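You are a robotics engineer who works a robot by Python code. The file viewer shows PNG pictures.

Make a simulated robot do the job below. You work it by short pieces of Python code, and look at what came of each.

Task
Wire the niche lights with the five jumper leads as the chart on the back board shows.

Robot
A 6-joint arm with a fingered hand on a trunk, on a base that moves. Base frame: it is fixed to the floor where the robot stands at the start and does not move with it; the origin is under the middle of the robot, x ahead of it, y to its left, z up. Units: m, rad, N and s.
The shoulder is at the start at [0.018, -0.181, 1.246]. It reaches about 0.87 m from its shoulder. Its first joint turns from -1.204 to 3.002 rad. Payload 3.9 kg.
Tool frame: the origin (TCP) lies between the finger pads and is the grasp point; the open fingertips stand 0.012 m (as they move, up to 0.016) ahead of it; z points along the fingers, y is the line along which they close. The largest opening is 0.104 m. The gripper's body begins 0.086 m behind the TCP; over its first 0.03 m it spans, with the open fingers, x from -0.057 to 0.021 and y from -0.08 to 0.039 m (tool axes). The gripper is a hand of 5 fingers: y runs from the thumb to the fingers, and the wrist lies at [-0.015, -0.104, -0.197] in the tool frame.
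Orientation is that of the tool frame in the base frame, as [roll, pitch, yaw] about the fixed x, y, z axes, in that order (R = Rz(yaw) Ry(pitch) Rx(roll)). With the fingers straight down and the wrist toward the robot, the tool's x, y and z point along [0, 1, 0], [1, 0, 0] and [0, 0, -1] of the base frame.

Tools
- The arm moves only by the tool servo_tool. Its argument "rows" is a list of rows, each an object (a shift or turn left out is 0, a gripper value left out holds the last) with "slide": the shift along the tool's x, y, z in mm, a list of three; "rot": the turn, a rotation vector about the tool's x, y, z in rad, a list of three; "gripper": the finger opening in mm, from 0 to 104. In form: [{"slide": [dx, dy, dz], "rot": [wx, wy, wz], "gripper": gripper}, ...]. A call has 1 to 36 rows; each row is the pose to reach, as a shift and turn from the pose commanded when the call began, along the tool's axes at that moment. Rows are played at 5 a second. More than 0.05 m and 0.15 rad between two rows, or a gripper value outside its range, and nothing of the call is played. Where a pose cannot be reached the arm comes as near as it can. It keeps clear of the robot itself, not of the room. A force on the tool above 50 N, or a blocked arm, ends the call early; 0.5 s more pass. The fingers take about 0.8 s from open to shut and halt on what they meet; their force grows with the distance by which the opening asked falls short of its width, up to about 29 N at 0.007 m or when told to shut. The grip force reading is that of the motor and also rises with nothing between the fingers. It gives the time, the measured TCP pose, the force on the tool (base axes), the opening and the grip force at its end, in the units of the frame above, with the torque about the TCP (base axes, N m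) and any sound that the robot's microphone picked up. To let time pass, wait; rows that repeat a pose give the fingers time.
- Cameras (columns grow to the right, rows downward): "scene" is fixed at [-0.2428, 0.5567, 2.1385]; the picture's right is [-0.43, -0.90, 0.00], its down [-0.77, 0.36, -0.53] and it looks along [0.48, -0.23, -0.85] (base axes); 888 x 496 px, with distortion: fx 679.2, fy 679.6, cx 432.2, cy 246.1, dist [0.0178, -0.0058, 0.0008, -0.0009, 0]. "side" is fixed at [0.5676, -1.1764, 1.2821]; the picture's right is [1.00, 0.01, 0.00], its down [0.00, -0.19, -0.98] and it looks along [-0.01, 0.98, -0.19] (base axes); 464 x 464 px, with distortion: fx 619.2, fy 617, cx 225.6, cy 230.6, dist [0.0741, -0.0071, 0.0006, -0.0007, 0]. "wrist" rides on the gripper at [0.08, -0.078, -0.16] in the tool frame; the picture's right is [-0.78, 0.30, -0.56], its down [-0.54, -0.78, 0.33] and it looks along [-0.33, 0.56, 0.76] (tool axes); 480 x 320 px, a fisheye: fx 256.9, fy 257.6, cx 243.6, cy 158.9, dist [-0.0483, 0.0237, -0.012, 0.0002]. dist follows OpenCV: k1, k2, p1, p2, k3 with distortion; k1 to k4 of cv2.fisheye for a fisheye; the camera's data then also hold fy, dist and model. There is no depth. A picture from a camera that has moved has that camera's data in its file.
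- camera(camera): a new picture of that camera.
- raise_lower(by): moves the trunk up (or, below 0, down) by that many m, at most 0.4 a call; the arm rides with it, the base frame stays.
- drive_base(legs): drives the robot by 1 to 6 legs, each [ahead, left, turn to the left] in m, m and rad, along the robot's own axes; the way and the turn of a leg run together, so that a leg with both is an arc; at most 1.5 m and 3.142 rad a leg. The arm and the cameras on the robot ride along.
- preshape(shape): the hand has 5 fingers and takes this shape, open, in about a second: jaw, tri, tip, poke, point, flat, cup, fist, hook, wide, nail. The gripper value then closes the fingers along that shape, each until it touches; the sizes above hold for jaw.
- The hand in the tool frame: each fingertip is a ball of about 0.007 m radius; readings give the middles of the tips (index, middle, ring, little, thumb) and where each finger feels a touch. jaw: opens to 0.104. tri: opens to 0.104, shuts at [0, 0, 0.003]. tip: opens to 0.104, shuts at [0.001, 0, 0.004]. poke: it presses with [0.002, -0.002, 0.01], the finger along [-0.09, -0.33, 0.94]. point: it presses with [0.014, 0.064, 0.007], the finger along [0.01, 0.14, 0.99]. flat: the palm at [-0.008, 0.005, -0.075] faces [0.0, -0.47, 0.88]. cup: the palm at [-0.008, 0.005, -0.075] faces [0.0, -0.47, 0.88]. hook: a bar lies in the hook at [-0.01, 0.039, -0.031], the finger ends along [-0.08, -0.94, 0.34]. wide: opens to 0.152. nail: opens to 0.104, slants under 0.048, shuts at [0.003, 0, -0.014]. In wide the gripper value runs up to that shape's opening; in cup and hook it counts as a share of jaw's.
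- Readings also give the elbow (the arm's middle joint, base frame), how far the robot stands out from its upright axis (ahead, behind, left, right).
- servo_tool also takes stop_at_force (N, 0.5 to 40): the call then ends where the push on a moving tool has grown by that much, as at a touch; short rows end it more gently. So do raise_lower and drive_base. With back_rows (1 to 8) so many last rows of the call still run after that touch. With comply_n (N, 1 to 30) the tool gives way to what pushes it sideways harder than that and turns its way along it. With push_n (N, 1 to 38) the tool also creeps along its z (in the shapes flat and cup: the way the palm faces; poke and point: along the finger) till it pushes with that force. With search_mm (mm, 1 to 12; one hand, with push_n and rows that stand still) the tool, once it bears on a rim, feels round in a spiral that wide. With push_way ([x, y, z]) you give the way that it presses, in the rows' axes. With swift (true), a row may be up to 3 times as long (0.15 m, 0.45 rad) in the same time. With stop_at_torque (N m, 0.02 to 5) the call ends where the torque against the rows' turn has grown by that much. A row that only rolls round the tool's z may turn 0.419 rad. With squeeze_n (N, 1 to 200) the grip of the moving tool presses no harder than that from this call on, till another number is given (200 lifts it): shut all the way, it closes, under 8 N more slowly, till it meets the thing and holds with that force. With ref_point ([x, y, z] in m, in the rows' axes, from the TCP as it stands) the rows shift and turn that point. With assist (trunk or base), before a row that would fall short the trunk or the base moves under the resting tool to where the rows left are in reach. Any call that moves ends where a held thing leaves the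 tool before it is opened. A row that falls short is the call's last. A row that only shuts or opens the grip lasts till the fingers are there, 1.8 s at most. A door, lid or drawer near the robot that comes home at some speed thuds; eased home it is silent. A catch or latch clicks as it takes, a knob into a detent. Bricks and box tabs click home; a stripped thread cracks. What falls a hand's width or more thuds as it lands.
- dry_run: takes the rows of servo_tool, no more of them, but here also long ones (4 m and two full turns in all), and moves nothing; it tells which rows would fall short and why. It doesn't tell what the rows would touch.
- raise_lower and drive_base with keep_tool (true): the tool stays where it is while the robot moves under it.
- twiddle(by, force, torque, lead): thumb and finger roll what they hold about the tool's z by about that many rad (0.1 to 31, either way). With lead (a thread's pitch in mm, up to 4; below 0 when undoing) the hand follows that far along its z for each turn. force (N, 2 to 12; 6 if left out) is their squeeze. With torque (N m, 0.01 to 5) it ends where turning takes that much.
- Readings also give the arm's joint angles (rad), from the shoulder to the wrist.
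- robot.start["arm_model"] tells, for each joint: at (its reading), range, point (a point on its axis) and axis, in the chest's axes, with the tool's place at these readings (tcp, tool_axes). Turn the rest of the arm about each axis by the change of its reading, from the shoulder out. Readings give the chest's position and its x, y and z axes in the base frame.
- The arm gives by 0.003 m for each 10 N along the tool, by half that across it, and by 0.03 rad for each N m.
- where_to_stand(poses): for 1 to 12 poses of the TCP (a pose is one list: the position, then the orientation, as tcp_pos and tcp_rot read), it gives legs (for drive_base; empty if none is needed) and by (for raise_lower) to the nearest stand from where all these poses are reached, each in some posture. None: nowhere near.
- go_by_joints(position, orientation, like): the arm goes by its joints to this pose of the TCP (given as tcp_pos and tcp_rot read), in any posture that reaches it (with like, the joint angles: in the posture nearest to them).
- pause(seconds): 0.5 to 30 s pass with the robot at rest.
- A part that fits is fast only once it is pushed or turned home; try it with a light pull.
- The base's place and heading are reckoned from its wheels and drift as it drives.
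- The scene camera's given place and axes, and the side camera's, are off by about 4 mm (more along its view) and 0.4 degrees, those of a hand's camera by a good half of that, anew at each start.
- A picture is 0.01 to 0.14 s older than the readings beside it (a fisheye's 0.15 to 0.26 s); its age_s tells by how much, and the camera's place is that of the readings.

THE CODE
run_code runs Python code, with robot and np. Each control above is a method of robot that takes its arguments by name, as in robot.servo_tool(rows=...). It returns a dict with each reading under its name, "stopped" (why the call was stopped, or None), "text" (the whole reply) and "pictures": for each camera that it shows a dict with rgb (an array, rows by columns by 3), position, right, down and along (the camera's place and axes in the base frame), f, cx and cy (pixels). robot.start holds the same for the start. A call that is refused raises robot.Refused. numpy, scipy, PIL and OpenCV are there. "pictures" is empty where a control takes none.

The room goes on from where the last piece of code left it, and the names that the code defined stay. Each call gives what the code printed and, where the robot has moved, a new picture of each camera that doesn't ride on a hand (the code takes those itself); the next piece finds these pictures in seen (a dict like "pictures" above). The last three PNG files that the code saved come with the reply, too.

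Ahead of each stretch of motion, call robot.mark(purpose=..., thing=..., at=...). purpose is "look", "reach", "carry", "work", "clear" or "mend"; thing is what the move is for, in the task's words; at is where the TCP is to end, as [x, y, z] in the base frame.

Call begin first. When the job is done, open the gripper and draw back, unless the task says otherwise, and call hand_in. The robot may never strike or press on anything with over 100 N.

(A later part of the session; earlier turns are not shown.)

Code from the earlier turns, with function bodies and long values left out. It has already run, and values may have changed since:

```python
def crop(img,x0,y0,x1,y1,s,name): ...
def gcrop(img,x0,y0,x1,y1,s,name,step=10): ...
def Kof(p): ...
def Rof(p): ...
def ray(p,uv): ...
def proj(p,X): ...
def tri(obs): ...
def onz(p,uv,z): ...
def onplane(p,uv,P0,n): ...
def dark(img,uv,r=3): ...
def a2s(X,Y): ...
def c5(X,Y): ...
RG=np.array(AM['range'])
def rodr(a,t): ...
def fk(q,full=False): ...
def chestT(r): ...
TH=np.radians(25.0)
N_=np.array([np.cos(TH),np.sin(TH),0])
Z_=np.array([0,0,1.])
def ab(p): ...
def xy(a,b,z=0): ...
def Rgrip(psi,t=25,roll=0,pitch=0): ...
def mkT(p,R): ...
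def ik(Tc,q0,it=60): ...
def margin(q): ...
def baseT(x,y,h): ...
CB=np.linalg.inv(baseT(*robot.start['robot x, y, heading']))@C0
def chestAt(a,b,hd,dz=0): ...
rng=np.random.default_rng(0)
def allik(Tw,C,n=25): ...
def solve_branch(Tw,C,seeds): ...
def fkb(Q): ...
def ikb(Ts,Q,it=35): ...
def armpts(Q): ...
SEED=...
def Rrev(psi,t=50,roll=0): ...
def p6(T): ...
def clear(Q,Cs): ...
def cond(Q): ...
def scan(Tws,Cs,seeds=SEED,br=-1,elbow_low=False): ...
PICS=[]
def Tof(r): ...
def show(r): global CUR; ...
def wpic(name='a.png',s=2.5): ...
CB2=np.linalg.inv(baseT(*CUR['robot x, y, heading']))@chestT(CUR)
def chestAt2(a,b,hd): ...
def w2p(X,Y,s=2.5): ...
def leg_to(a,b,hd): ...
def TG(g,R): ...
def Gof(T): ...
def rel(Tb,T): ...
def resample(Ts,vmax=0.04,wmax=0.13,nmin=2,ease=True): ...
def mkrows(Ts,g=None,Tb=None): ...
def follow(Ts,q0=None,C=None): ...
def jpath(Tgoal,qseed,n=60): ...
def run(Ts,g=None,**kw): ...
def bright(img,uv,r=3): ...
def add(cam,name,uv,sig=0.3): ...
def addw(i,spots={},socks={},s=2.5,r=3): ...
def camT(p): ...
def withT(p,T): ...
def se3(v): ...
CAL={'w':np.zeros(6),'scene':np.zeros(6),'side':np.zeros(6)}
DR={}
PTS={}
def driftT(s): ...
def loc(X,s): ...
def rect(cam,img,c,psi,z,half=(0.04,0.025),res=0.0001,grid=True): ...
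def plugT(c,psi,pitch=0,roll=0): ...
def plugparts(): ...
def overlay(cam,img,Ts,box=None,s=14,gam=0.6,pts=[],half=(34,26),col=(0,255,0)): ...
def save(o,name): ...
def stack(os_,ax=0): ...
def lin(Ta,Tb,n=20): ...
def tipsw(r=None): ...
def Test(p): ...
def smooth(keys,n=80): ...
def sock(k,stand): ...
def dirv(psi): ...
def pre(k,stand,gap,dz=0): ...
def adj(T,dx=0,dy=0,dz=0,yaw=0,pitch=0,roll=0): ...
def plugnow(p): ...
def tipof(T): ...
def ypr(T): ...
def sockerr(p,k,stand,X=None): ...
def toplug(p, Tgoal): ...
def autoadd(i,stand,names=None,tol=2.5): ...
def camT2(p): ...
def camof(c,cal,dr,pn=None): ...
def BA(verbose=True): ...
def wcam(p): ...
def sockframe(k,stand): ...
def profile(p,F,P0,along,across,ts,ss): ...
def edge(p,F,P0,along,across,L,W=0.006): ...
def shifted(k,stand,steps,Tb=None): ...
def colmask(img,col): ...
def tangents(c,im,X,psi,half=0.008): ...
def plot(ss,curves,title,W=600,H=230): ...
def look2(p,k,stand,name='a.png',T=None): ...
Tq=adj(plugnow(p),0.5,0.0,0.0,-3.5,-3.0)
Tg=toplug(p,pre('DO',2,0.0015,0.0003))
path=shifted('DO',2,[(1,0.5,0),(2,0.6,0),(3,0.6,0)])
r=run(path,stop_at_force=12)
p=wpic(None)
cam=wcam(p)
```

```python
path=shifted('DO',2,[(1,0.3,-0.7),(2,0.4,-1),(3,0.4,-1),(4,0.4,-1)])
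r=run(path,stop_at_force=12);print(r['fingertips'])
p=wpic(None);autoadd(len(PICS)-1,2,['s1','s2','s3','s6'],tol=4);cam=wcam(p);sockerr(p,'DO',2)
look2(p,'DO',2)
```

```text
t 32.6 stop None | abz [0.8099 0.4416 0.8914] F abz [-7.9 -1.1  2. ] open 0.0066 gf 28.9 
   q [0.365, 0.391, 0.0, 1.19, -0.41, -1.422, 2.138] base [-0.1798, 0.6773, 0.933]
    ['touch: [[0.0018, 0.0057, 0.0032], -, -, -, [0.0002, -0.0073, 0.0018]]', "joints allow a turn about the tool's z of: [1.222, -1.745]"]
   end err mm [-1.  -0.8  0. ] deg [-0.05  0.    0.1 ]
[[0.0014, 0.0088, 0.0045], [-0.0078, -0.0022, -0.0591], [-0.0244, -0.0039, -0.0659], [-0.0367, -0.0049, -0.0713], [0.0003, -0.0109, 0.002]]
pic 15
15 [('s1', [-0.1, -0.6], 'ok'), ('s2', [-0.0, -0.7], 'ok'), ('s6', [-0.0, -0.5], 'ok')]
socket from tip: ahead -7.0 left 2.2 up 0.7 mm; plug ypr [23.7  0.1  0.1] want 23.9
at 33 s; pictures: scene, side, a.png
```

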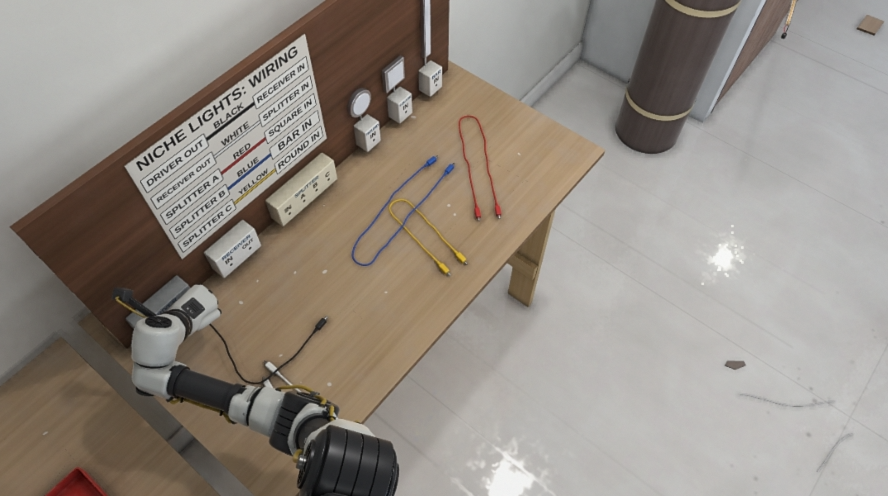

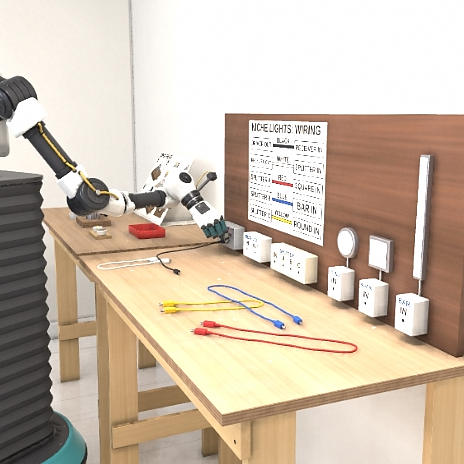

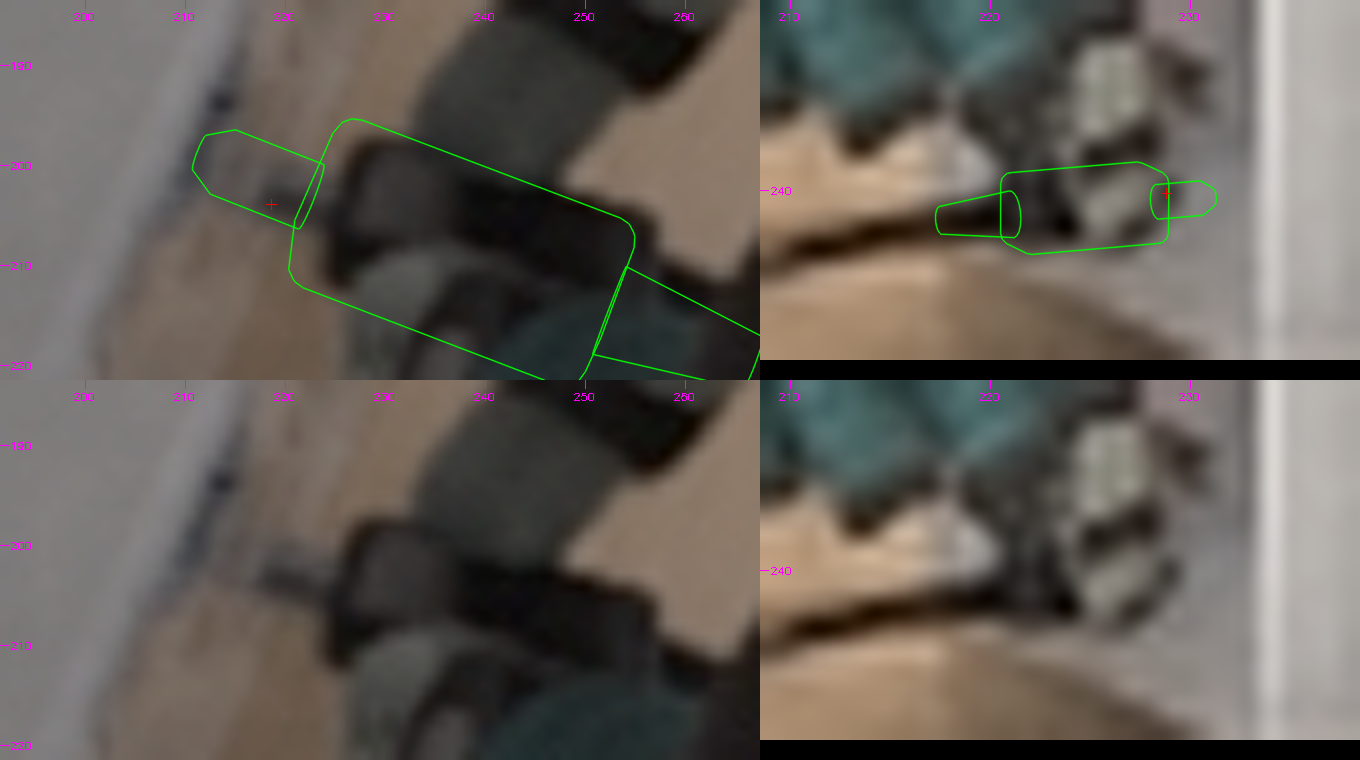

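```python
path=shifted('DO',2,[(0.3,1.2,0),(0.8,2.3,0),(2,2.4,0),(3,2.4,0),(4,2.4,0)])
r=run(path,stop_at_force=12);print(r['fingertips'])
p=wpic(None);autoadd(len(PICS)-1,2,['s1','s2','s3','s6'],tol=4);cam=wcam(p);sockerr(p,'DO',2)
look2(p,'DO',2)
```

```text
t 34.2 stop None | abz [0.813  0.4429 0.8913] F abz [-8.  -3.5  1.5] open 0.0066 gf 29.3 
   q [0.386, 0.386, 0.0, 1.164, -0.421, -1.417, 2.138] base [-0.1798, 0.6773, 0.933]
    ['touch: [[0.0008, 0.0061, 0.0043], -, -, -, [0.0011, -0.0056, 0.0017]]', "joints allow a turn about the tool's z of: [1.222, -1.745]", 'heard: snap']
   end err mm [-0.9 -1.  -0.1] deg [-0.11  0.    0.1 ]
[[0.0014, 0.0088, 0.0045], [-0.0078, -0.0022, -0.0591], [-0.0244, -0.0039, -0.0659], [-0.0367, -0.0049, -0.0713], [0.0007, -0.0112, 0.0016]]
pic 16
16 [('s1', [0.3, -0.4], 'ok'), ('s2', [0.4, -0.4], 'ok'), ('s6', [0.5, -0.1], 'ok')]
socket from tip: ahead -10.3 left -0.0 up 0.3 mm; plug ypr [23.6 -0.  -0. ] want 23.9
at 34 s; pictures: scene, side, a.png
```

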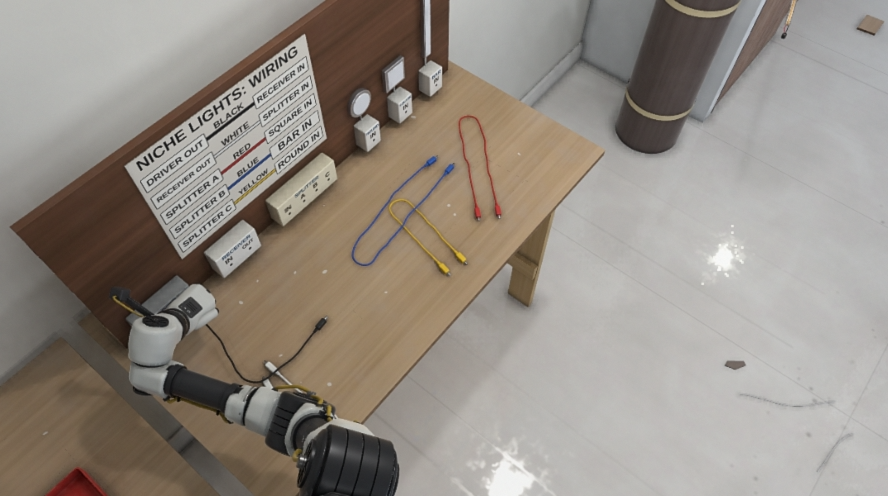

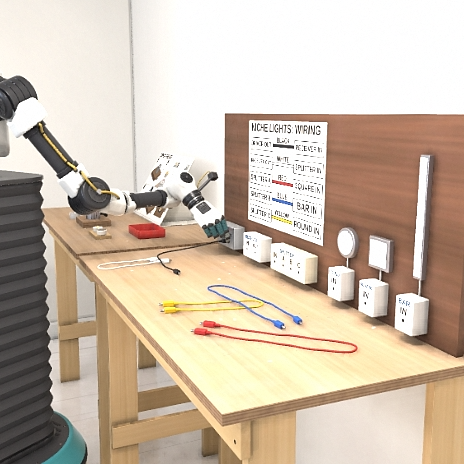

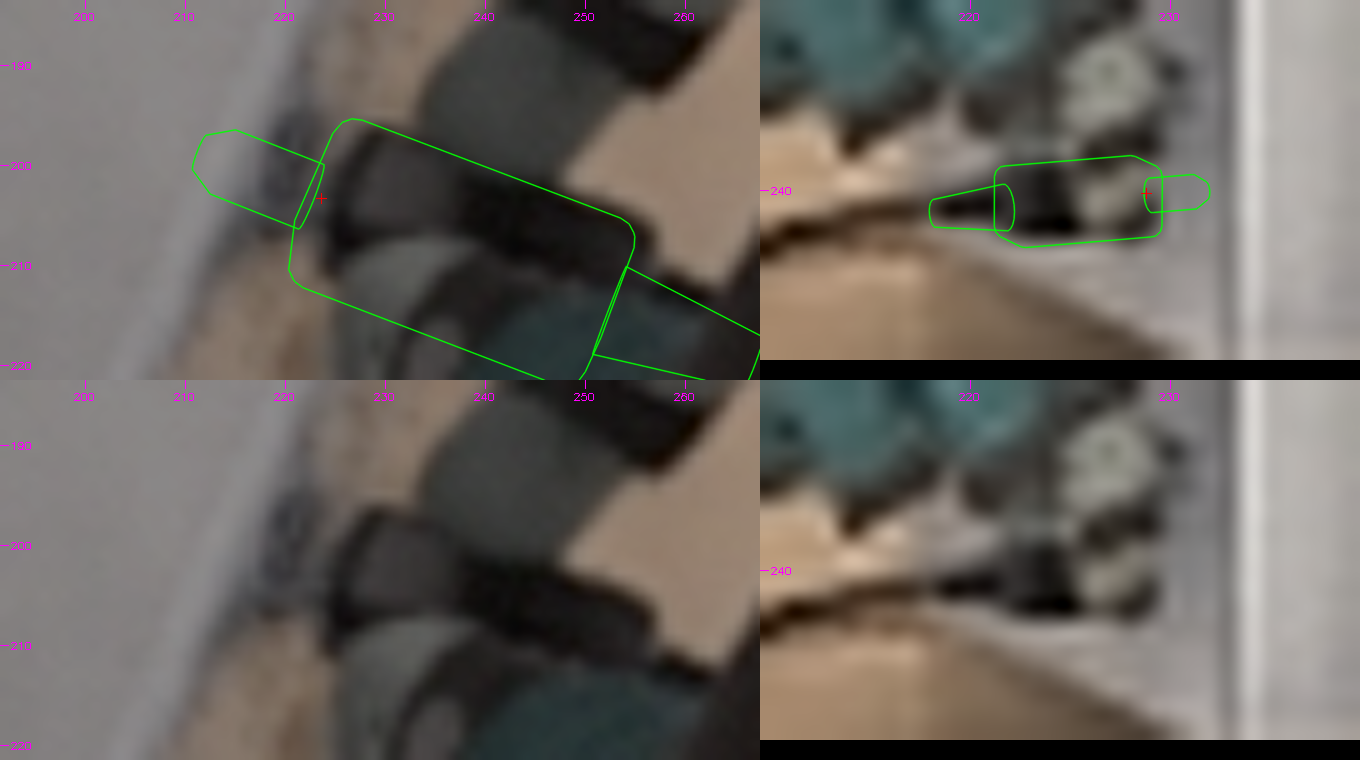

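```python
r=run(shifted('DO',2,[(1,-0.2,0),(2,-0.4,0)]),stop_at_force=8)
p=wpic(None);look2(p,'DO',2,'a.png');sockerr(p,'DO',2)
robot.mark(purpose="work",thing="light pull on the black plug in DRIVER OUT",at=[float(x) for x in np.array(CUR['tcp_pos'])-0.007*N_])
r=run(shifted('DO',2,[(-2.5,-0.2,0),(-5,-0.4,0),(-7.5,-0.4,0)]))
p=wpic(None);look2(p,'DO',2,'b.png');sockerr(p,'DO',2)
```

```text
t 34.9 stop None | abz [0.8135 0.4427 0.891 ] F abz [-12.1  -2.    1.2] open 0.0066 gf 29.3 
   q [0.391, 0.386, 0.0, 1.155, -0.421, -1.414, 2.138] base [-0.1798, 0.6773, 0.933]
    ['touch: [[0.0008, 0.0061, 0.004], -, -, -, [0.0012, -0.0067, 0.0016]]', "joints allow a turn about the tool's z of: [1.222, -1.745]"]
   end err mm [-1.5  0.2 -0.3] deg [-0.03 -0.17 -0.05]
pic 17
socket from tip: ahead -11.1 left 0.1 up 1.5 mm; plug ypr [23.6 -0.1 -0.1] want 23.9
t 35.9 stop None | abz [0.8123 0.4431 0.8907] F abz [ 0.3 -3.  -1.5] open 0.0066 gf 29.2 
   q [0.372, 0.386, 0.0, 1.185, -0.419, -1.421, 2.142] base [-0.1796, 0.6774, 0.933]
    ['touch: [[0.0005, 0.0046, 0.0039], -, -, -, [0.003, -0.007, 0.002]]', "joints allow a turn about the tool's z of: [1.222, -1.745]"]
   end err mm [ 6.3  0.7 -0.3] deg [ 0.28  0.34 -0.1 ]
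pic 18
socket from tip: ahead -9.5 left -0.0 up 1.8 mm; plug ypr [23.7  0.2  0.1] want 23.9
at 36 s; pictures: scene, side, a.png, b.png
```

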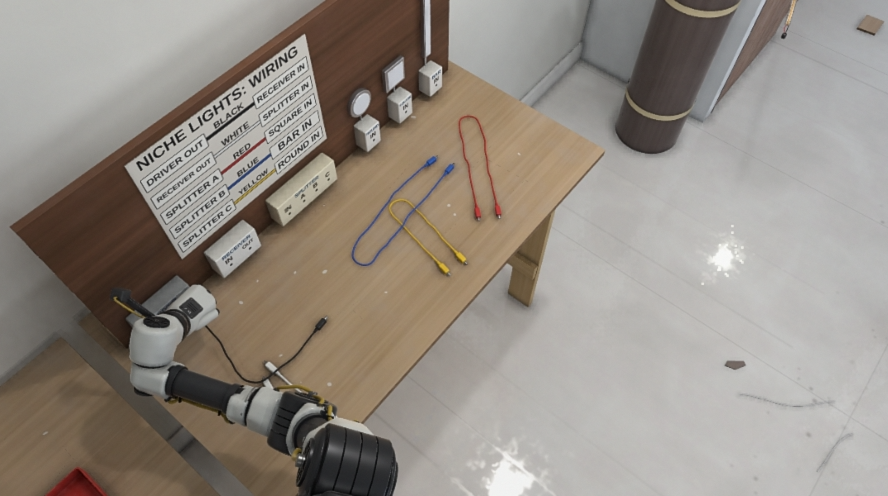

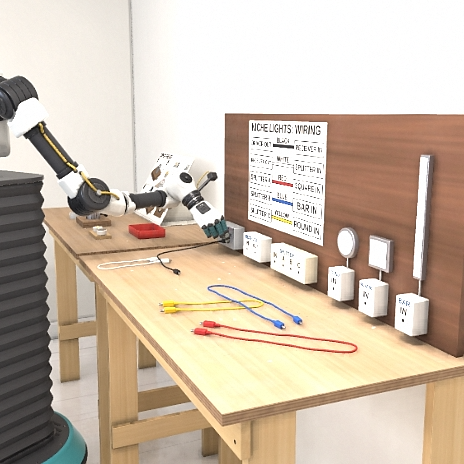

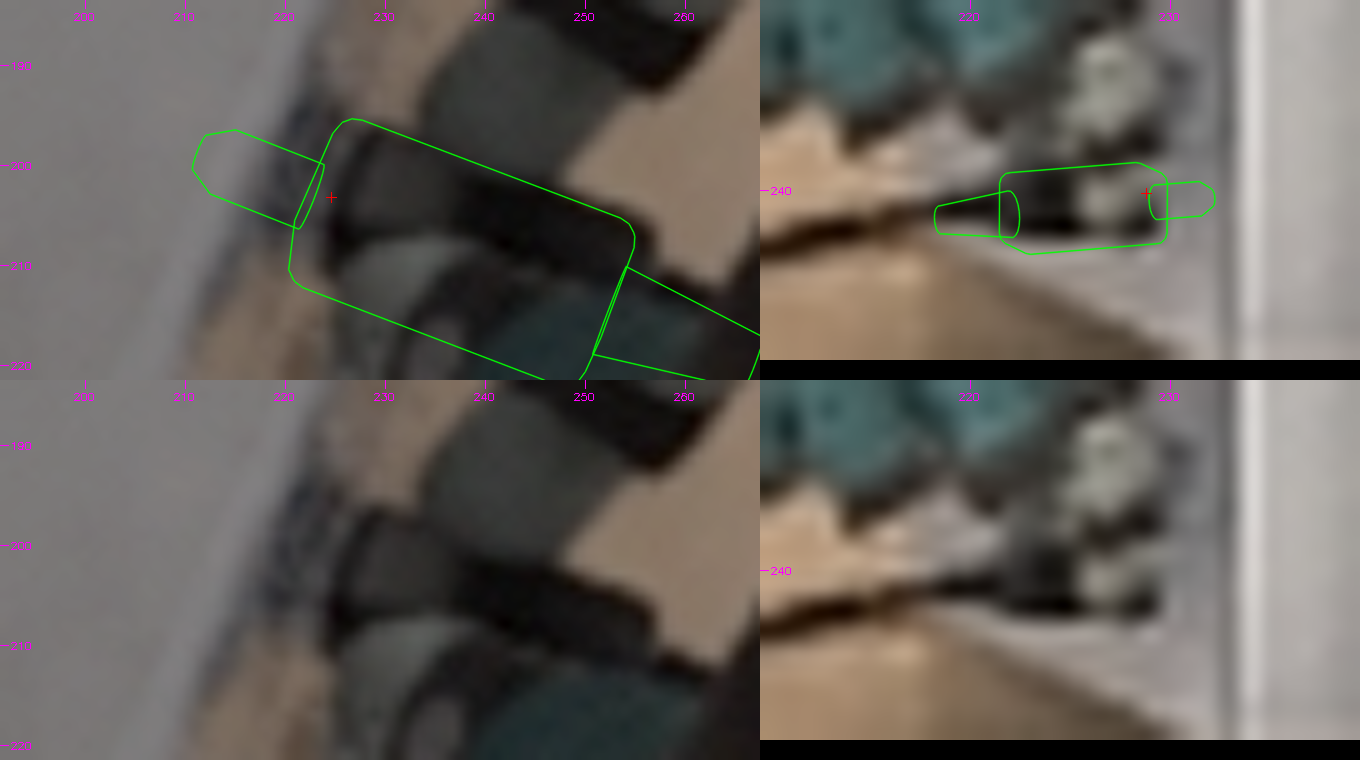

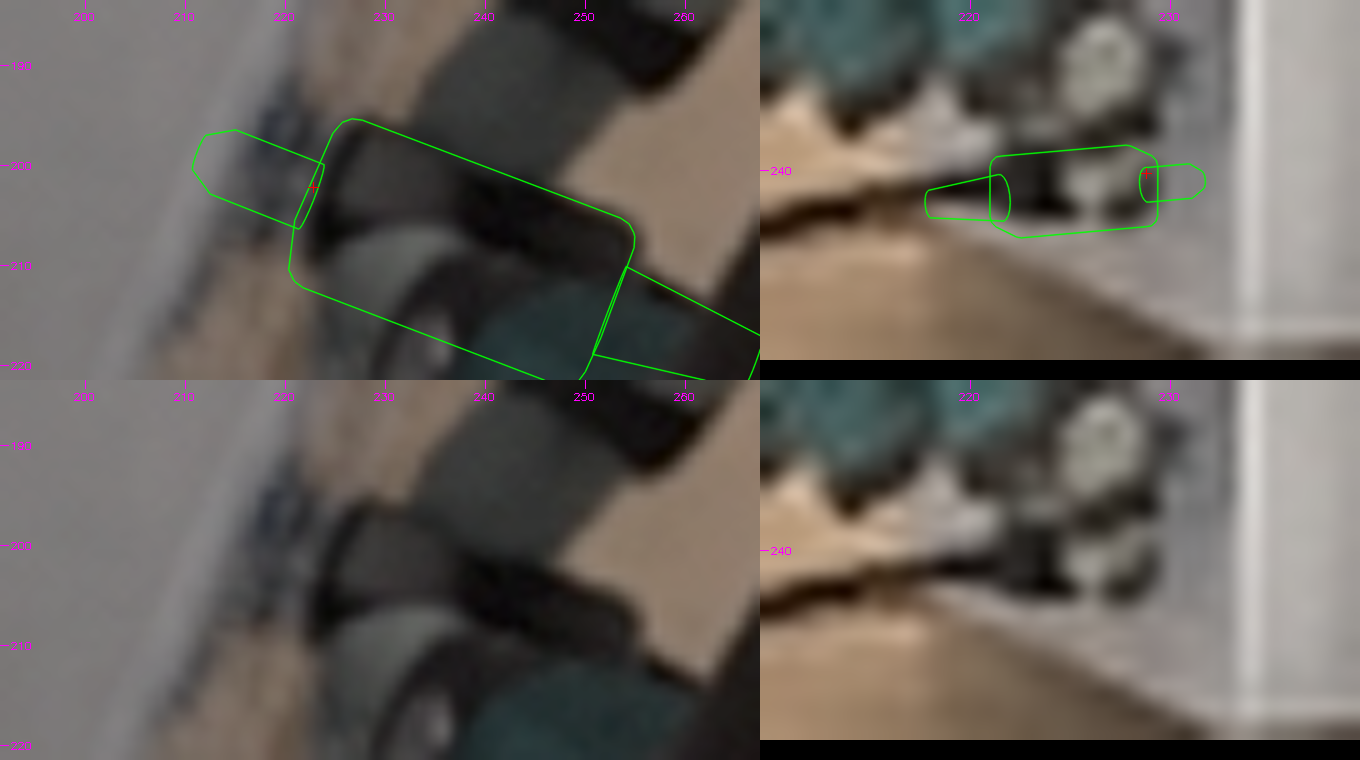

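```python
r=run(shifted('DO',2,[(-1,-0.5,0.2),(-2.2,-1,0.4)]))
p=wpic('a.png');look2(p,'DO',2,'b.png');sockerr(p,'DO',2)
def fixcam(name,stand):
    c=camof(name,CAL,DR);return withT(c,np.linalg.inv(driftT(stand))@camT(c))
scn=robot.camera(camera='scene')['pictures']['scene']['rgb']
gcrop(scn,240,300,350,410,9,'c.png')
```

```text
t 36.5 stop None | abz [0.8117 0.4432 0.8906] F abz [ 4.  -1.6 -0.8] open 0.0066 gf 28.9 
   q [0.365, 0.387, 0.0, 1.196, -0.417, -1.422, 2.14] base [-0.1797, 0.6773, 0.933]
    ['touch: [[0.0004, 0.0047, 0.0035], -, -, -, [0.003, -0.0071, 0.0017]]', "joints allow a turn about the tool's z of: [1.222, -1.745]"]
   end err mm [ 1.7  1.  -0.5] deg [-0.  -0.  -0.1]
pic 19
socket from tip: ahead -9.1 left -0.3 up 2.0 mm; plug ypr [23.9  0.2  0.1] want 23.9
at 37 s; pictures: scene, side, a.png, b.png, c.png
```

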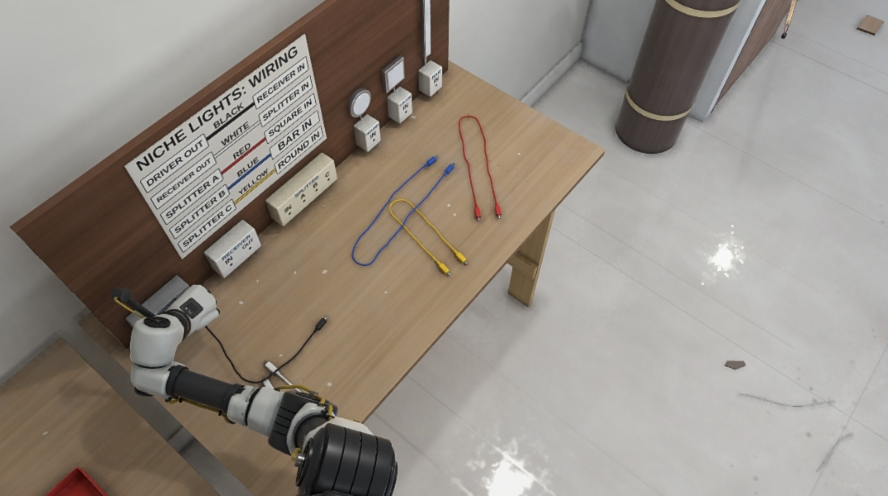

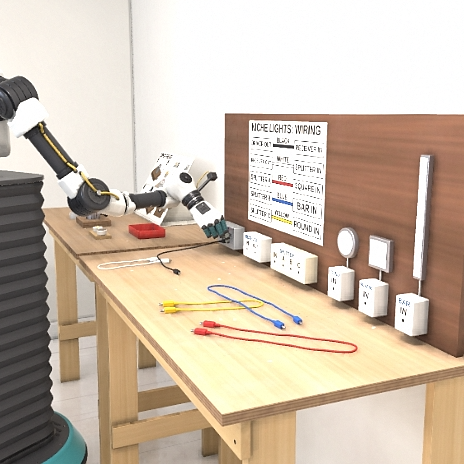

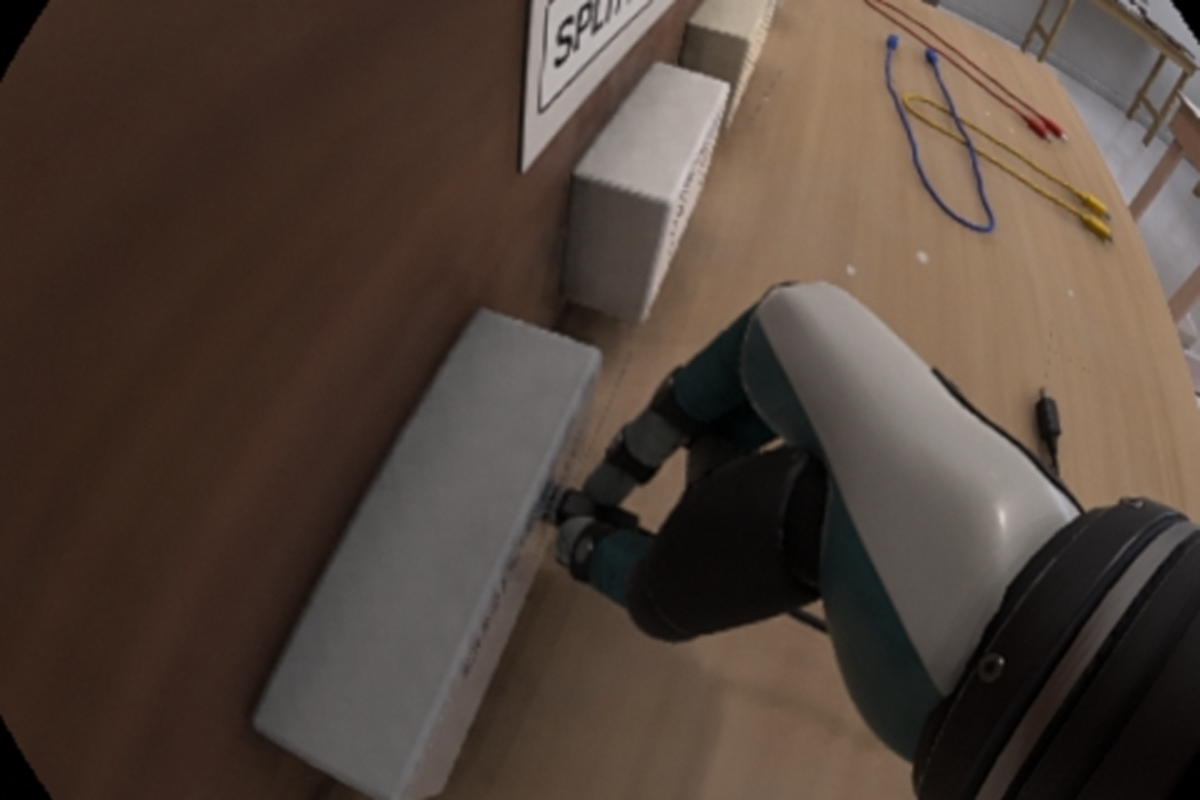

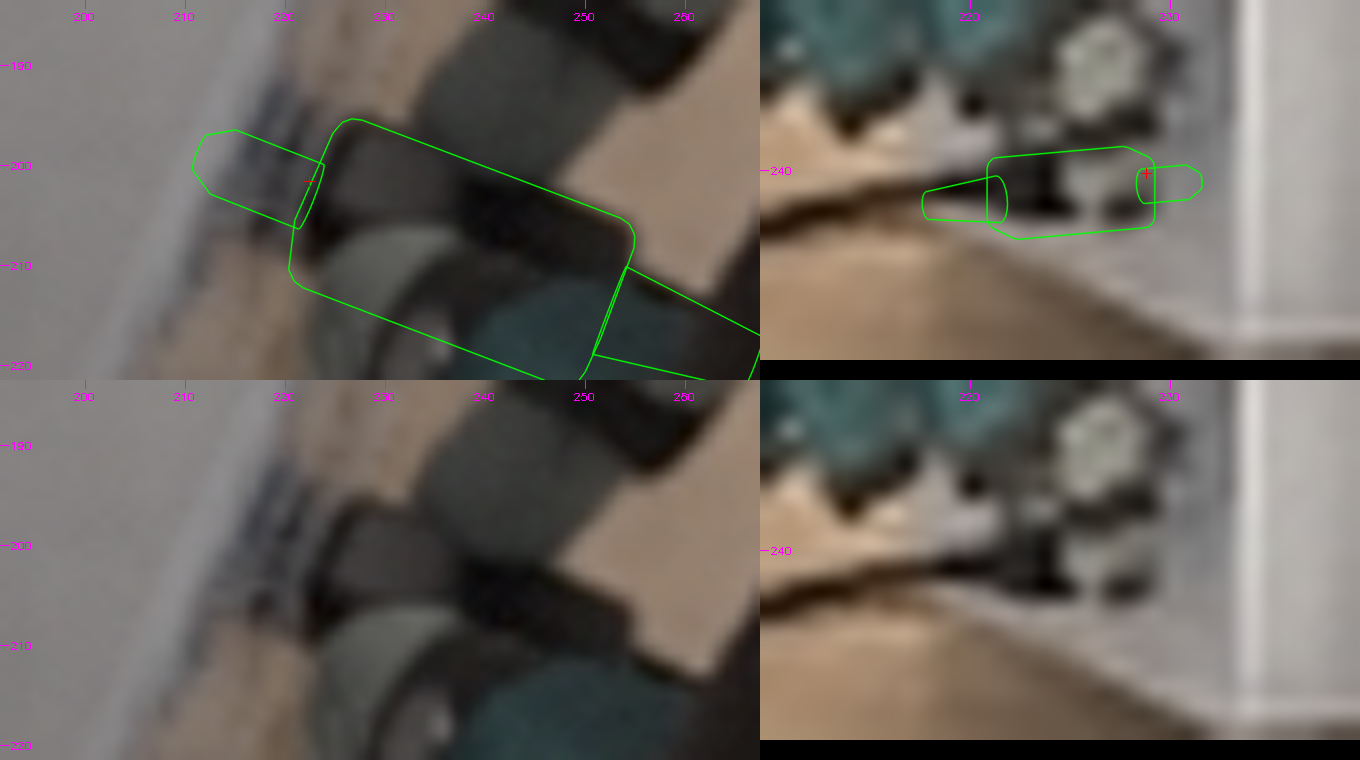

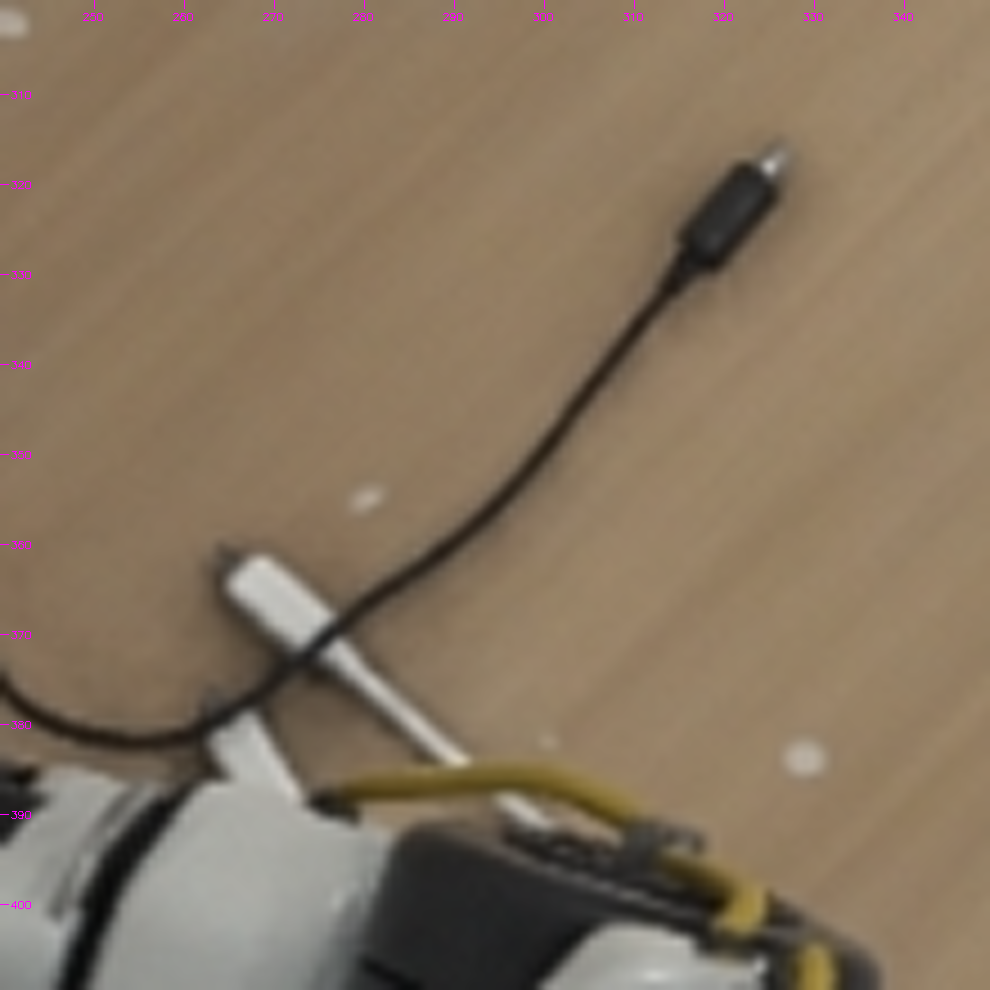

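```python
ZT=np.mean([PTS[n][2] for n in PTS if n[0]=='s']);ZA=ZT+0.006
cS2=fixcam('scene',2)
def plug_from(c,uv,tp,z=None):
    z=ZA if z is None else z
    X=onz(c,uv,z);T=onz(c,tp,z);return X,np.degrees(np.arctan2(*(T-X)[[1,0]]))
Xk,pk=plug_from(cS2,(320.5,323.6),(326.5,315.6));print(Xk,ab(Xk),pk)
print(plug_from(wcam(PICS[19]),w2p(1047,417),w2p(1042,387)))
C=chestT(CUR)
def sols(Tw,C,n=120):
    Q0=rng.uniform(RG[:,0],RG[:,1],(n,7));Q,e=ikb(np.tile(np.linalg.inv(C)@Tw,(n,1,1)),Q0,60)
    Q[:,5]=(Q[:,5]+np.pi)%(2*np.pi)-np.pi;out=[]
    for q in Q[e<1e-3]:
        if not any(np.abs(q-o).max()<0.05 for o in out): out.append(q)
    for q in out:
        c1,c2=clear(q[None],C[None]);print('    ',q.round(2),'margin',round(margin(q),2),'self',c1.round(3),'room',c2.round(3),'cond',cond(q[None]).round(3))
    return out
XR,ps=sock('RI',2)
for nm,T in (('fwd pick',TG(Xk+[0,0,.004],Rgrip(pk,28))),('fwd RI',TG(XR-0.013*dirv(ps),Rgrip(ps,28))),('rev pick',TG(Xk+[0,0,.004],Rrev(pk))),('rev RI',TG(XR-0.013*dirv(ps),Rrev(ps)))):
    print(nm);sols(T,C)
```

```text
[0.4139 0.5127 0.8454] [0.5918 0.2897 0.8454] -57.176221819735986
(array([0.4151, 0.5121, 0.8454]), np.float64(-61.8291297560653))
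fwd pick
     [ 0.13  0.66  0.    1.27  0.33 -2.18 -2.88] margin -0.17 self [0.097] room [0.095] cond [0.064]
     [ 0.15  0.89  0.    1.09 -2.7   2.07  0.08] margin -0.06 self [0.139] room [0.095] cond [0.074]
fwd RI
     [ 0.25  0.64  0.    1.15 -0.16 -1.29  2.16] margin 0.71 self [0.097] room [0.094] cond [0.088]
     [ 0.24  0.9   0.    1.16 -3.04  1.3  -1.09] margin -0.17 self [0.143] room [0.091] cond [0.092]
rev pick
     [-0.65  0.75  0.    1.77 -0.51 -1.12  0.81] margin 0.5 self [0.124] room [0.045] cond [0.081]
     [-0.66  1.18  0.    1.9   3.02  1.27 -2.26] margin -0.15 self [0.184] room [0.079] cond [0.068]
rev RI
     [ 0.17  0.92  0.    0.48 -0.86  1.01  0.22] margin 0.45 self [0.145] room [0.079] cond [0.034]
     [ 0.06  1.08  0.    0.91  2.21 -0.83 -2.51] margin 0.49 self [0.171] room [0.114] cond [0.044]
at 37 s; pictures: none, as the robot has not moved
```

```python
Xw2,pw2=plug_from(cS2,(270.5,366.8),(264.3,361));print(ab(Xw2),pw2)
grid=[(a,b,hd,dz) for a in (0.04,0.08,0.125) for b in np.arange(0.6,0.96,0.04) for hd in (-20,-10,0,10,20,30,45) for dz in (0.035,0,-0.06,-0.12)]
def chestAt2(a,b,hd,dz=0):
    p=xy(a,b);T=baseT(p[0],p[1],TH+np.radians(hd))@CB2;T[2,3]+=dz;return T
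Cs=np.array([chestAt2(*g) for g in grid])
Tl=[TG(Xk+[0,0,.004],Rgrip(-57,28)),TG(Xk+[0,0,.004],Rgrip(-57,34)),TG(Xk+[0,0,.004],Rgrip(-49,34)),TG(XR-0.013*dirv(ps),Rgrip(ps,34))]
S,Q=scan(np.array(Tl),Cs,SEED[[0,2]],-1,True)
for ix in ([0],[1],[2],[1,3],[2,3]):
    print(ix)
    for i in np.argsort(-S[:,ix].min(1))[:5]: print('  ',np.round(grid[i],2),S[i].round(2),Q[i][ix[0]].round(2))
```

```text
[0.6046 0.4232 0.8454] 22.01855942040048
[0]
   [ 0.08  0.88 20.   -0.12] [0.17 0.13 0.12 0.31] [ 0.85  0.75  0.    0.38 -0.2  -1.8   2.8 ]
   [ 0.04  0.84 30.   -0.12] [0.13 0.04 0.05 0.29] [ 0.69  0.88  0.    0.47  0.   -1.88  2.87]
   [ 0.12  0.84 10.   -0.06] [0.13 0.06 0.13 0.59] [ 0.71  0.52  0.    0.63 -0.25 -1.88  2.88]
   [ 0.12  0.88 10.   -0.06] [0.11 0.07 0.18 0.33] [ 0.9   0.55  0.    0.25 -0.33 -1.66  2.86]
   [ 0.12  0.84  0.   -0.12] [0.1  0.11 0.11 0.5 ] [ 0.94  0.34  0.    0.52 -0.48 -1.9   2.79]
[1]
   [ 0.12  0.92 10.   -0.12] [0.09 0.19 0.2  0.29] [ 0.85  0.62  0.    0.44 -0.37 -1.75  2.81]
   [ 0.08  0.88 20.   -0.12] [0.17 0.13 0.12 0.31] [ 0.74  0.74  0.    0.51 -0.22 -1.84  2.88]
   [ 0.12  0.88  0.   -0.12] [-9.    0.13  0.22  0.12] [ 1.04  0.37  0.    0.27 -0.57 -1.72  2.88]
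   [ 0.12  0.84  0.   -0.12] [0.1  0.11 0.11 0.5 ] [ 0.89  0.32  0.    0.57 -0.55 -1.89  2.84]
   [ 0.08  0.92 30.   -0.12] [-9.    0.11  0.02  0.2 ] [ 0.47  0.99  0.    0.51  0.13 -1.77  2.9 ]
[2]
   [ 0.12  0.92  0.   -0.12] [-9.   -9.    0.26 -9.  ] [ 0.97  0.43  0.    0.36 -0.57 -1.62  2.72]
   [ 0.08  0.92 20.   -0.12] [-9.   -9.    0.25 -9.  ] [ 0.66  0.8   0.    0.56 -0.18 -1.72  2.75]
   [ 0.08  0.88 10.   -0.12] [-9.   -9.    0.24 -9.  ] [ 0.87  0.54  0.    0.47 -0.45 -1.73  2.76]
   [  0.12   0.84 -10.    -0.12] [-9.   -9.    0.24 -9.  ] [ 0.97  0.13  0.    0.45 -0.72 -1.74  2.76]
   [ 0.12  0.88  0.   -0.12] [-9.    0.13  0.22  0.12] [ 0.83  0.38  0.    0.64 -0.55 -1.79  2.7 ]
[1, 3]
   [ 0.12  0.92 10.   -0.12] [0.09 0.19 0.2  0.29] [ 0.85  0.62  0.    0.44 -0.37 -1.75  2.81]
   [ 0.08  0.88 20.   -0.12] [0.17 0.13 0.12 0.31] [ 0.74  0.74  0.    0.51 -0.22 -1.84  2.88]
   [ 0.12  0.88  0.   -0.12] [-9.    0.13  0.22  0.12] [ 1.04  0.37  0.    0.27 -0.57 -1.72  2.88]
   [ 0.12  0.84  0.   -0.12] [0.1  0.11 0.11 0.5 ] [ 0.89  0.32  0.    0.57 -0.55 -1.89  2.84]
   [ 0.08  0.92 30.   -0.12] [-9.    0.11  0.02  0.2 ] [ 0.47  0.99  0.    0.51  0.13 -1.77  2.9 ]
[2, 3]
   [ 0.12  0.92 10.   -0.12] [0.09 0.19 0.2  0.29] [ 0.65  0.65  0.    0.75 -0.29 -1.8   2.7 ]
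   [ 0.12  0.88 10.   -0.06] [0.11 0.07 0.18 0.33] [ 0.6   0.55  0.    0.71 -0.31 -1.76  2.82]
   [ 0.12  0.8   0.   -0.06] [0.09 0.02 0.17 0.43] [ 0.71  0.24  0.    0.72 -0.58 -1.83  2.83]
   [  0.12   0.8  -10.    -0.12] [0.07 0.05 0.17 0.19] [ 0.89  0.07  0.    0.62 -0.74 -1.84  2.75]
   [ 0.08  0.84 10.   -0.12] [0.01 0.09 0.14 0.2 ] [ 0.77  0.49  0.    0.69 -0.43 -1.87  2.77]
at 37 s; pictures: none, as the robot has not moved
```

```python
grid=[(a,b,hd,dz) for a in (0.09,0.11,0.13) for b in np.arange(0.74,0.95,0.02) for hd in (-10,-5,0,5,10,15,20,25) for dz in (0,-0.04,-0.08,-0.12)]
Cs=np.array([chestAt2(*g) for g in grid])
Tl=[TG(Xk+[0,0,.004],Rgrip(-55,28)),TG(Xk+[0,0,.03],Rgrip(-48,28)),TG(XR-0.013*dirv(ps),Rgrip(ps,28)),TG(Xw2+[0,0,.004],Rgrip(pw2,28)),TG(Xw2+[0,0,.04],Rgrip(pw2,28))]
S,Q=scan(np.array(Tl),Cs,SEED[[0]],-1,True)
G=np.array(grid)
for dz in (0,-0.04,-0.08,-0.12):
    m=np.where(G[:,3]==dz)[0]
    for i in m[np.argsort(-S[m][:,:3].min(1))[:4]]: print('  ',np.round(grid[i],2),S[i].round(2),Q[i][0].round(2))
```

```text
[ 0.13  0.84 15.    0.  ] [0.06 0.14 0.3  0.65 0.55] [ 0.59  0.57  0.    0.56 -0.14 -1.74  2.94]
   [ 0.13  0.82 10.    0.  ] [0.05 0.15 0.2  0.37 0.43] [ 0.7   0.45  0.    0.48 -0.27 -1.73  2.95]
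   [ 0.13  0.86 20.    0.  ] [0.05 0.09 0.33 0.49 0.38] [ 0.47  0.69  0.    0.61  0.01 -1.74  2.95]
   [ 0.11  0.84 20.    0.  ] [0.04 0.11 0.07 0.6  0.55] [ 0.6   0.64  0.    0.46 -0.08 -1.69  2.96]
   [ 0.13  0.9  20.   -0.04] [ 0.13  0.15  0.26  0.07 -9.  ] [ 0.5   0.78  0.    0.59  0.03 -1.74  2.87]
   [ 0.13  0.86 10.   -0.04] [0.14 0.13 0.21 0.59 0.49] [ 0.72  0.53  0.    0.52 -0.26 -1.76  2.86]
   [ 0.13  0.88 15.   -0.04] [0.14 0.13 0.27 0.62 0.4 ] [ 0.62  0.65  0.    0.57 -0.12 -1.76  2.86]
   [ 0.11  0.82 10.   -0.04] [0.1  0.1  0.13 0.41 0.45] [ 0.76  0.46  0.    0.5  -0.3  -1.8   2.9 ]
   [ 0.13  0.92 20.   -0.08] [ 0.18  0.11  0.31 -9.   -9.  ] [ 0.48  0.85  0.    0.67  0.08 -1.81  2.82]
   [ 0.11  0.9  20.   -0.08] [ 0.19  0.1   0.16 -9.   -9.  ] [ 0.6   0.79  0.    0.57 -0.03 -1.79  2.82]
   [ 0.13  0.86  5.   -0.08] [0.18 0.09 0.24 0.5  0.41] [ 0.81  0.46  0.    0.55 -0.37 -1.83  2.79]
   [ 0.11  0.88 15.   -0.08] [0.19 0.08 0.14 0.52 0.21] [ 0.72  0.66  0.    0.54 -0.18 -1.81  2.81]
   [ 0.13  0.94 20.   -0.12] [ 0.15  0.07  0.28 -9.   -9.  ] [ 0.5   0.91  0.    0.69  0.09 -1.85  2.76]
   [ 0.13  0.86  0.   -0.12] [0.14 0.07 0.14 0.06 0.14] [ 0.92  0.37  0.    0.53 -0.47 -1.87  2.74]
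   [ 0.11  0.92 20.   -0.12] [ 0.17  0.06  0.16 -9.   -9.  ] [ 0.62  0.85  0.    0.6  -0.03 -1.84  2.75]
   [ 0.11  0.92 25.   -0.12] [ 0.1   0.06  0.3  -9.   -9.  ] [ 0.34  1.    0.    0.78  0.28 -1.9   2.86]
at 37 s; pictures: none, as the robot has not moved
```

```python
cD2=fixcam('side',2)
for uv in [(77,255),(36,208),(221,415),(80,258)]: print(uv,ab(onz(cD2,uv,ZT)))
def chestAt3(a,b,hd,dz=0):   # trunk bows a little as it sinks (measured between two heights)
    f=-dz/0.07;p=xy(a,b);Cb=CB2.copy()
    Cb[:3,3]=CB2[:3,3]+f*(CB[:3,3]-CB2[:3,3]);Cb[:3,:3]=rodr(np.array([0,1.,0]),0.0274*f)@CB2[:3,:3]
    return baseT(p[0],p[1],TH+np.radians(hd))@Cb
st=(0.128,0.865,11,-0.04);C3=chestAt3(*st)
for h,ps_ in ((0.004,-57),(0.03,-52),(0.06,-45),(0.08,-40)):
    q,e=ik(np.linalg.inv(C3)@TG(Xk+[0,0,h],Rgrip(ps_,28)),[0.7,0.5,0,0.5,-0.26,-1.76,2.86]);print(h,q.round(2),round(e,4),'at old stand',ab((chestT(CUR)@fk(q))[:3,3]))
q,e=ik(np.linalg.inv(C3)@TG(XR-0.013*dirv(ps),Rgrip(ps,28)),[0.7,0.5,0,0.5,-0.26,-1.2,2.0]);print('RI',q.round(2),e)
```

```text
(77, 255) [0.3884 0.6245 0.8394]
(36, 208) [0.4171 1.6539 0.8394]
(221, 415) [ 0.3657 -0.5061  0.8394]
(80, 258) [0.3883 0.5804 0.8394]
0.004 [ 0.76  0.56  0.    0.46 -0.24 -1.75  2.88] 0.0 at old stand [0.7409 0.2839 0.8971]
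0.03 [ 0.61  0.59  0.    0.77 -0.19 -1.88  2.79] 0.0 at old stand [0.7405 0.2836 0.9231]
0.06 [ 0.49  0.64  0.    1.02 -0.15 -1.96  2.68] 0.0 at old stand [0.7399 0.2831 0.9531]
0.08 [ 0.43  0.68  0.    1.17 -0.12 -1.99  2.62] 0.0 at old stand [0.7396 0.2828 0.9731]
RI [ 0.89  0.54  0.    0.38 -0.34 -0.81  1.79] 2.955884301548708e-07
at 37 s; pictures: none, as the robot has not moved
```

```python
def release_rows(Tgoal,keys=(),op=24,gend=30,vmax=0.035,up=0.032,back=0.018):
    Tn=Tof(CUR);d=Tn[:3,0]*[1,1,0];d/=np.linalg.norm(d)
    k1=Tn.copy();k1[:3,3]+=up*Z_-back*d
    k0=Tn.copy();k0[:3,3]+=0.4*up*Z_-0.45*back*d
    path=resample(smooth([k0,k1]+list(keys)+[Tgoal]),vmax=vmax)
    path=[Tn,Tn,k0]+path
    rows=mkrows(path)
    for i,r_ in enumerate(rows): r_['gripper']=float(op if i<5 else gend)
    return path,rows
q,e=ik(np.linalg.inv(C3)@TG(Xk+[0,0,0.065],Rgrip(-30,28)),[0.7,0.5,0,0.5,-0.26,-1.76,2.86]);print(q,e)
Tg=chestT(CUR)@fk(q);print(ab(Tg[:3,3]))
path,rows=release_rows(Tg);follow(path);print(ab([T[:3,3] for T in path]))
robot.mark(purpose="clear",thing="black plug in DRIVER OUT",at=[float(x) for x in Tg[:3,3]])
r=show(robot.servo_tool(rows=rows))
p=wpic('a.png')
```

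```text
[ 0.2909  0.7146  0.      1.2925 -0.0708 -1.9032  2.5552] 3.316289972004628e-06
[0.7396 0.2826 0.9581]
follow: err 0.0 margin 0.1 cond 0.073 self 0.057 room 0.086 maxstep 0.09 q_end [ 0.29  0.71  0.    1.29 -0.07 -1.9   2.56]
[[0.8117 0.4432 0.8906]
 [0.8117 0.4432 0.8906]
 [0.8036 0.443  0.9034]
 [0.7962 0.4437 0.9177]
 [0.7894 0.4334 0.932 ]
 [0.7824 0.4174 0.9412]
 [0.774  0.3962 0.9483]
 [0.7645 0.3698 0.9534]
 [0.7557 0.342  0.9562]
 [0.7476 0.3139 0.9576]
 [0.742  0.2926 0.958 ]
 [0.7396 0.2826 0.9581]]
t 41.2 stop None | abz [0.7362 0.2832 0.9592] F abz [ 1.  -0.4  0.3] open 0.0306 gf 0.1 
   q [0.276, 0.714, 0.0, 1.325, -0.073, -1.923, 2.56] base [-0.1798, 0.6773, 0.933]
    ["joints allow a turn about the tool's z of: [0.524, -1.571]"]
pic 20
at 41 s; pictures: scene, side, a.png
```

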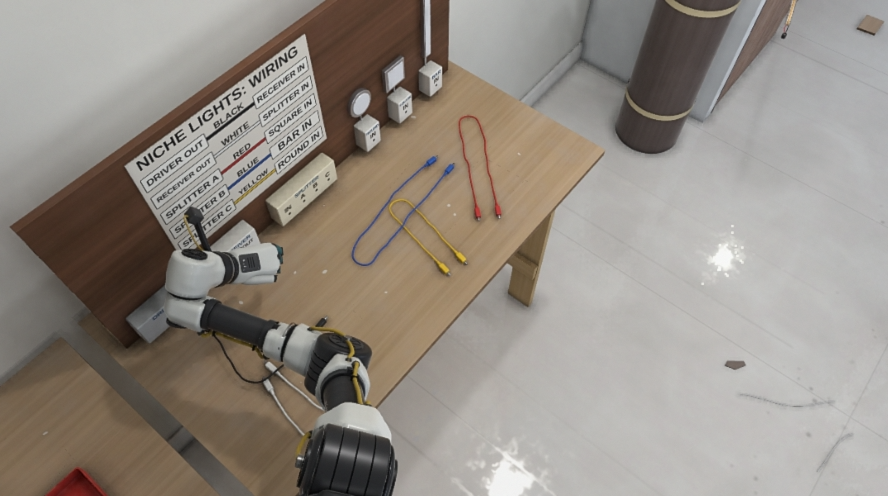

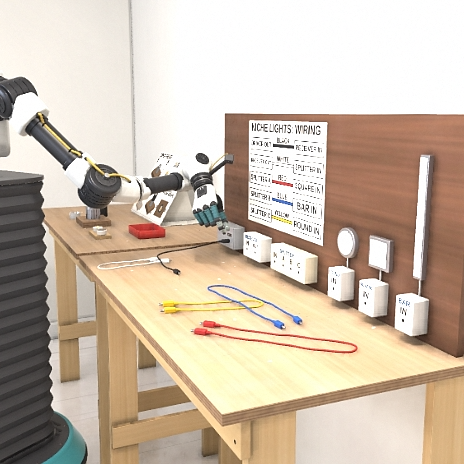

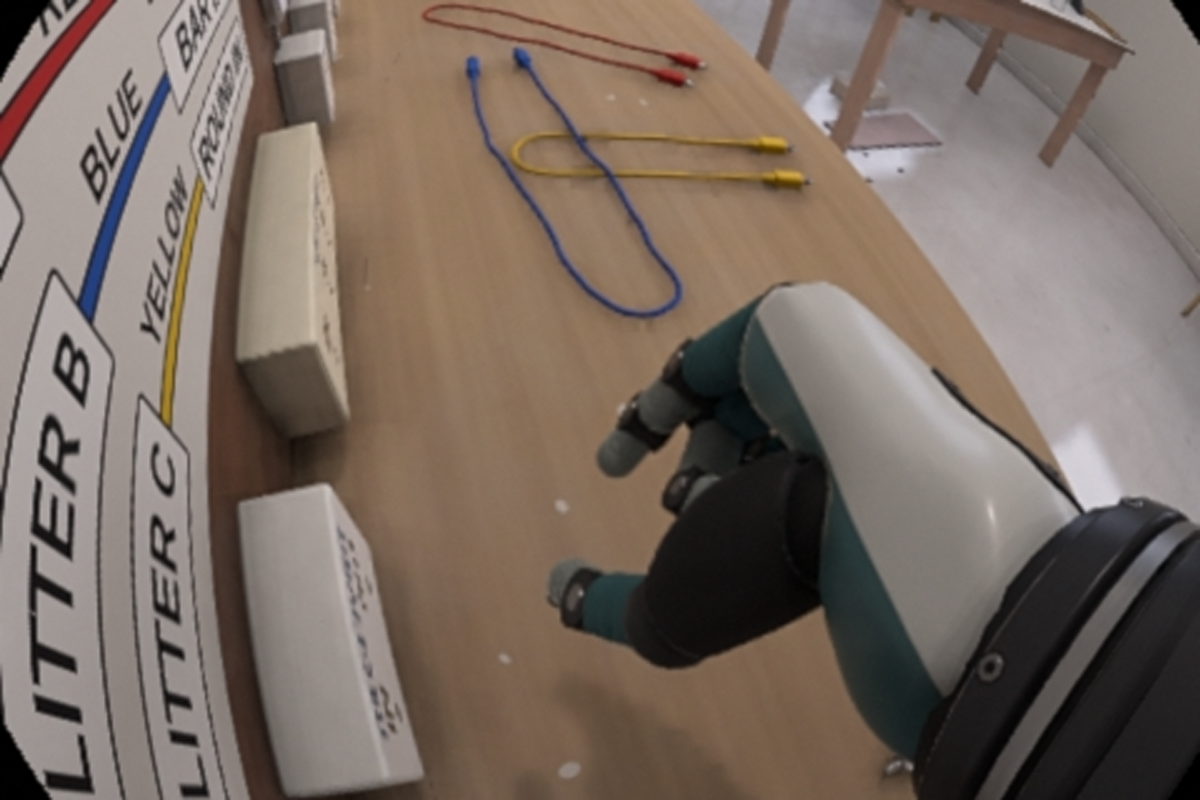

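```python
autoadd(20,2,['s2','s3','s4','s8','s9'])
robot.mark(purpose="reach",thing="black lead's second plug",at=[float(Xk[0]),float(Xk[1]),0.853])
lg=leg_to(*st[:3]);print(lg)
r=show(robot.drive_base(legs=[lg]));print(ab(r['robot x, y, heading'][:2]+[0]),np.degrees(r['robot x, y, heading'][2])-25)
r=show(robot.raise_lower(by=-0.04));print(r['chest position'],r['chest axes'])
p=wpic('a.png');i=len(PICS)-1
autoadd(i,3,None,tol=8)
```

```text
20 [('s2', [-0.1, -0.4], 'ok'), ('s3', [-0.2, -0.3], 'ok'), ('s4', [-0.4, -0.2], 'ok'), ('s8', [-0.0, -0.3], 'ok'), ('s9', [-0.3, -0.2], 'ok')]
[0.0638158731015389, 0.16393073800141167, -0.30468146928204143]
t 43.4 stop None | abz [0.5888 0.2929 0.9577] F abz [-1.  -0.5  0.4] open 0.0306 gf 0.0 
   q [0.281, 0.709, 0.0, 1.319, -0.079, -1.92, 2.559] base [-0.2526, 0.8379, 0.626]
[0.1252 0.8661 0.    ] 10.867157975189535
t 44.6 stop None | abz [0.5889 0.2939 0.919 ] F abz [ 0.2  1.1 -0.6] open 0.0306 gf 0.0 
   q [0.276, 0.721, 0.0, 1.342, -0.063, -1.929, 2.567] base [-0.2526, 0.8378, 0.626]
[-0.2702, 0.8189, 1.2776] [[0.8084, 0.5884, -0.0171], [-0.5885, 0.8085, 0.0037], [0.016, 0.0071, 0.9998]]
pic 21
21 [('RO', [2.5, 0.3], 'ok'), ('s1', [3.3, -0.1], 'ok'), ('s2', [3.1, -0.0], 'ok'), ('s6', [3.2, 0.3], 'ok'), ('s8', [2.6, 0.1], 'ok'), ('s9', [2.2, 0.3], 'ok')]
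at 45 s; pictures: scene, side, a.png
```

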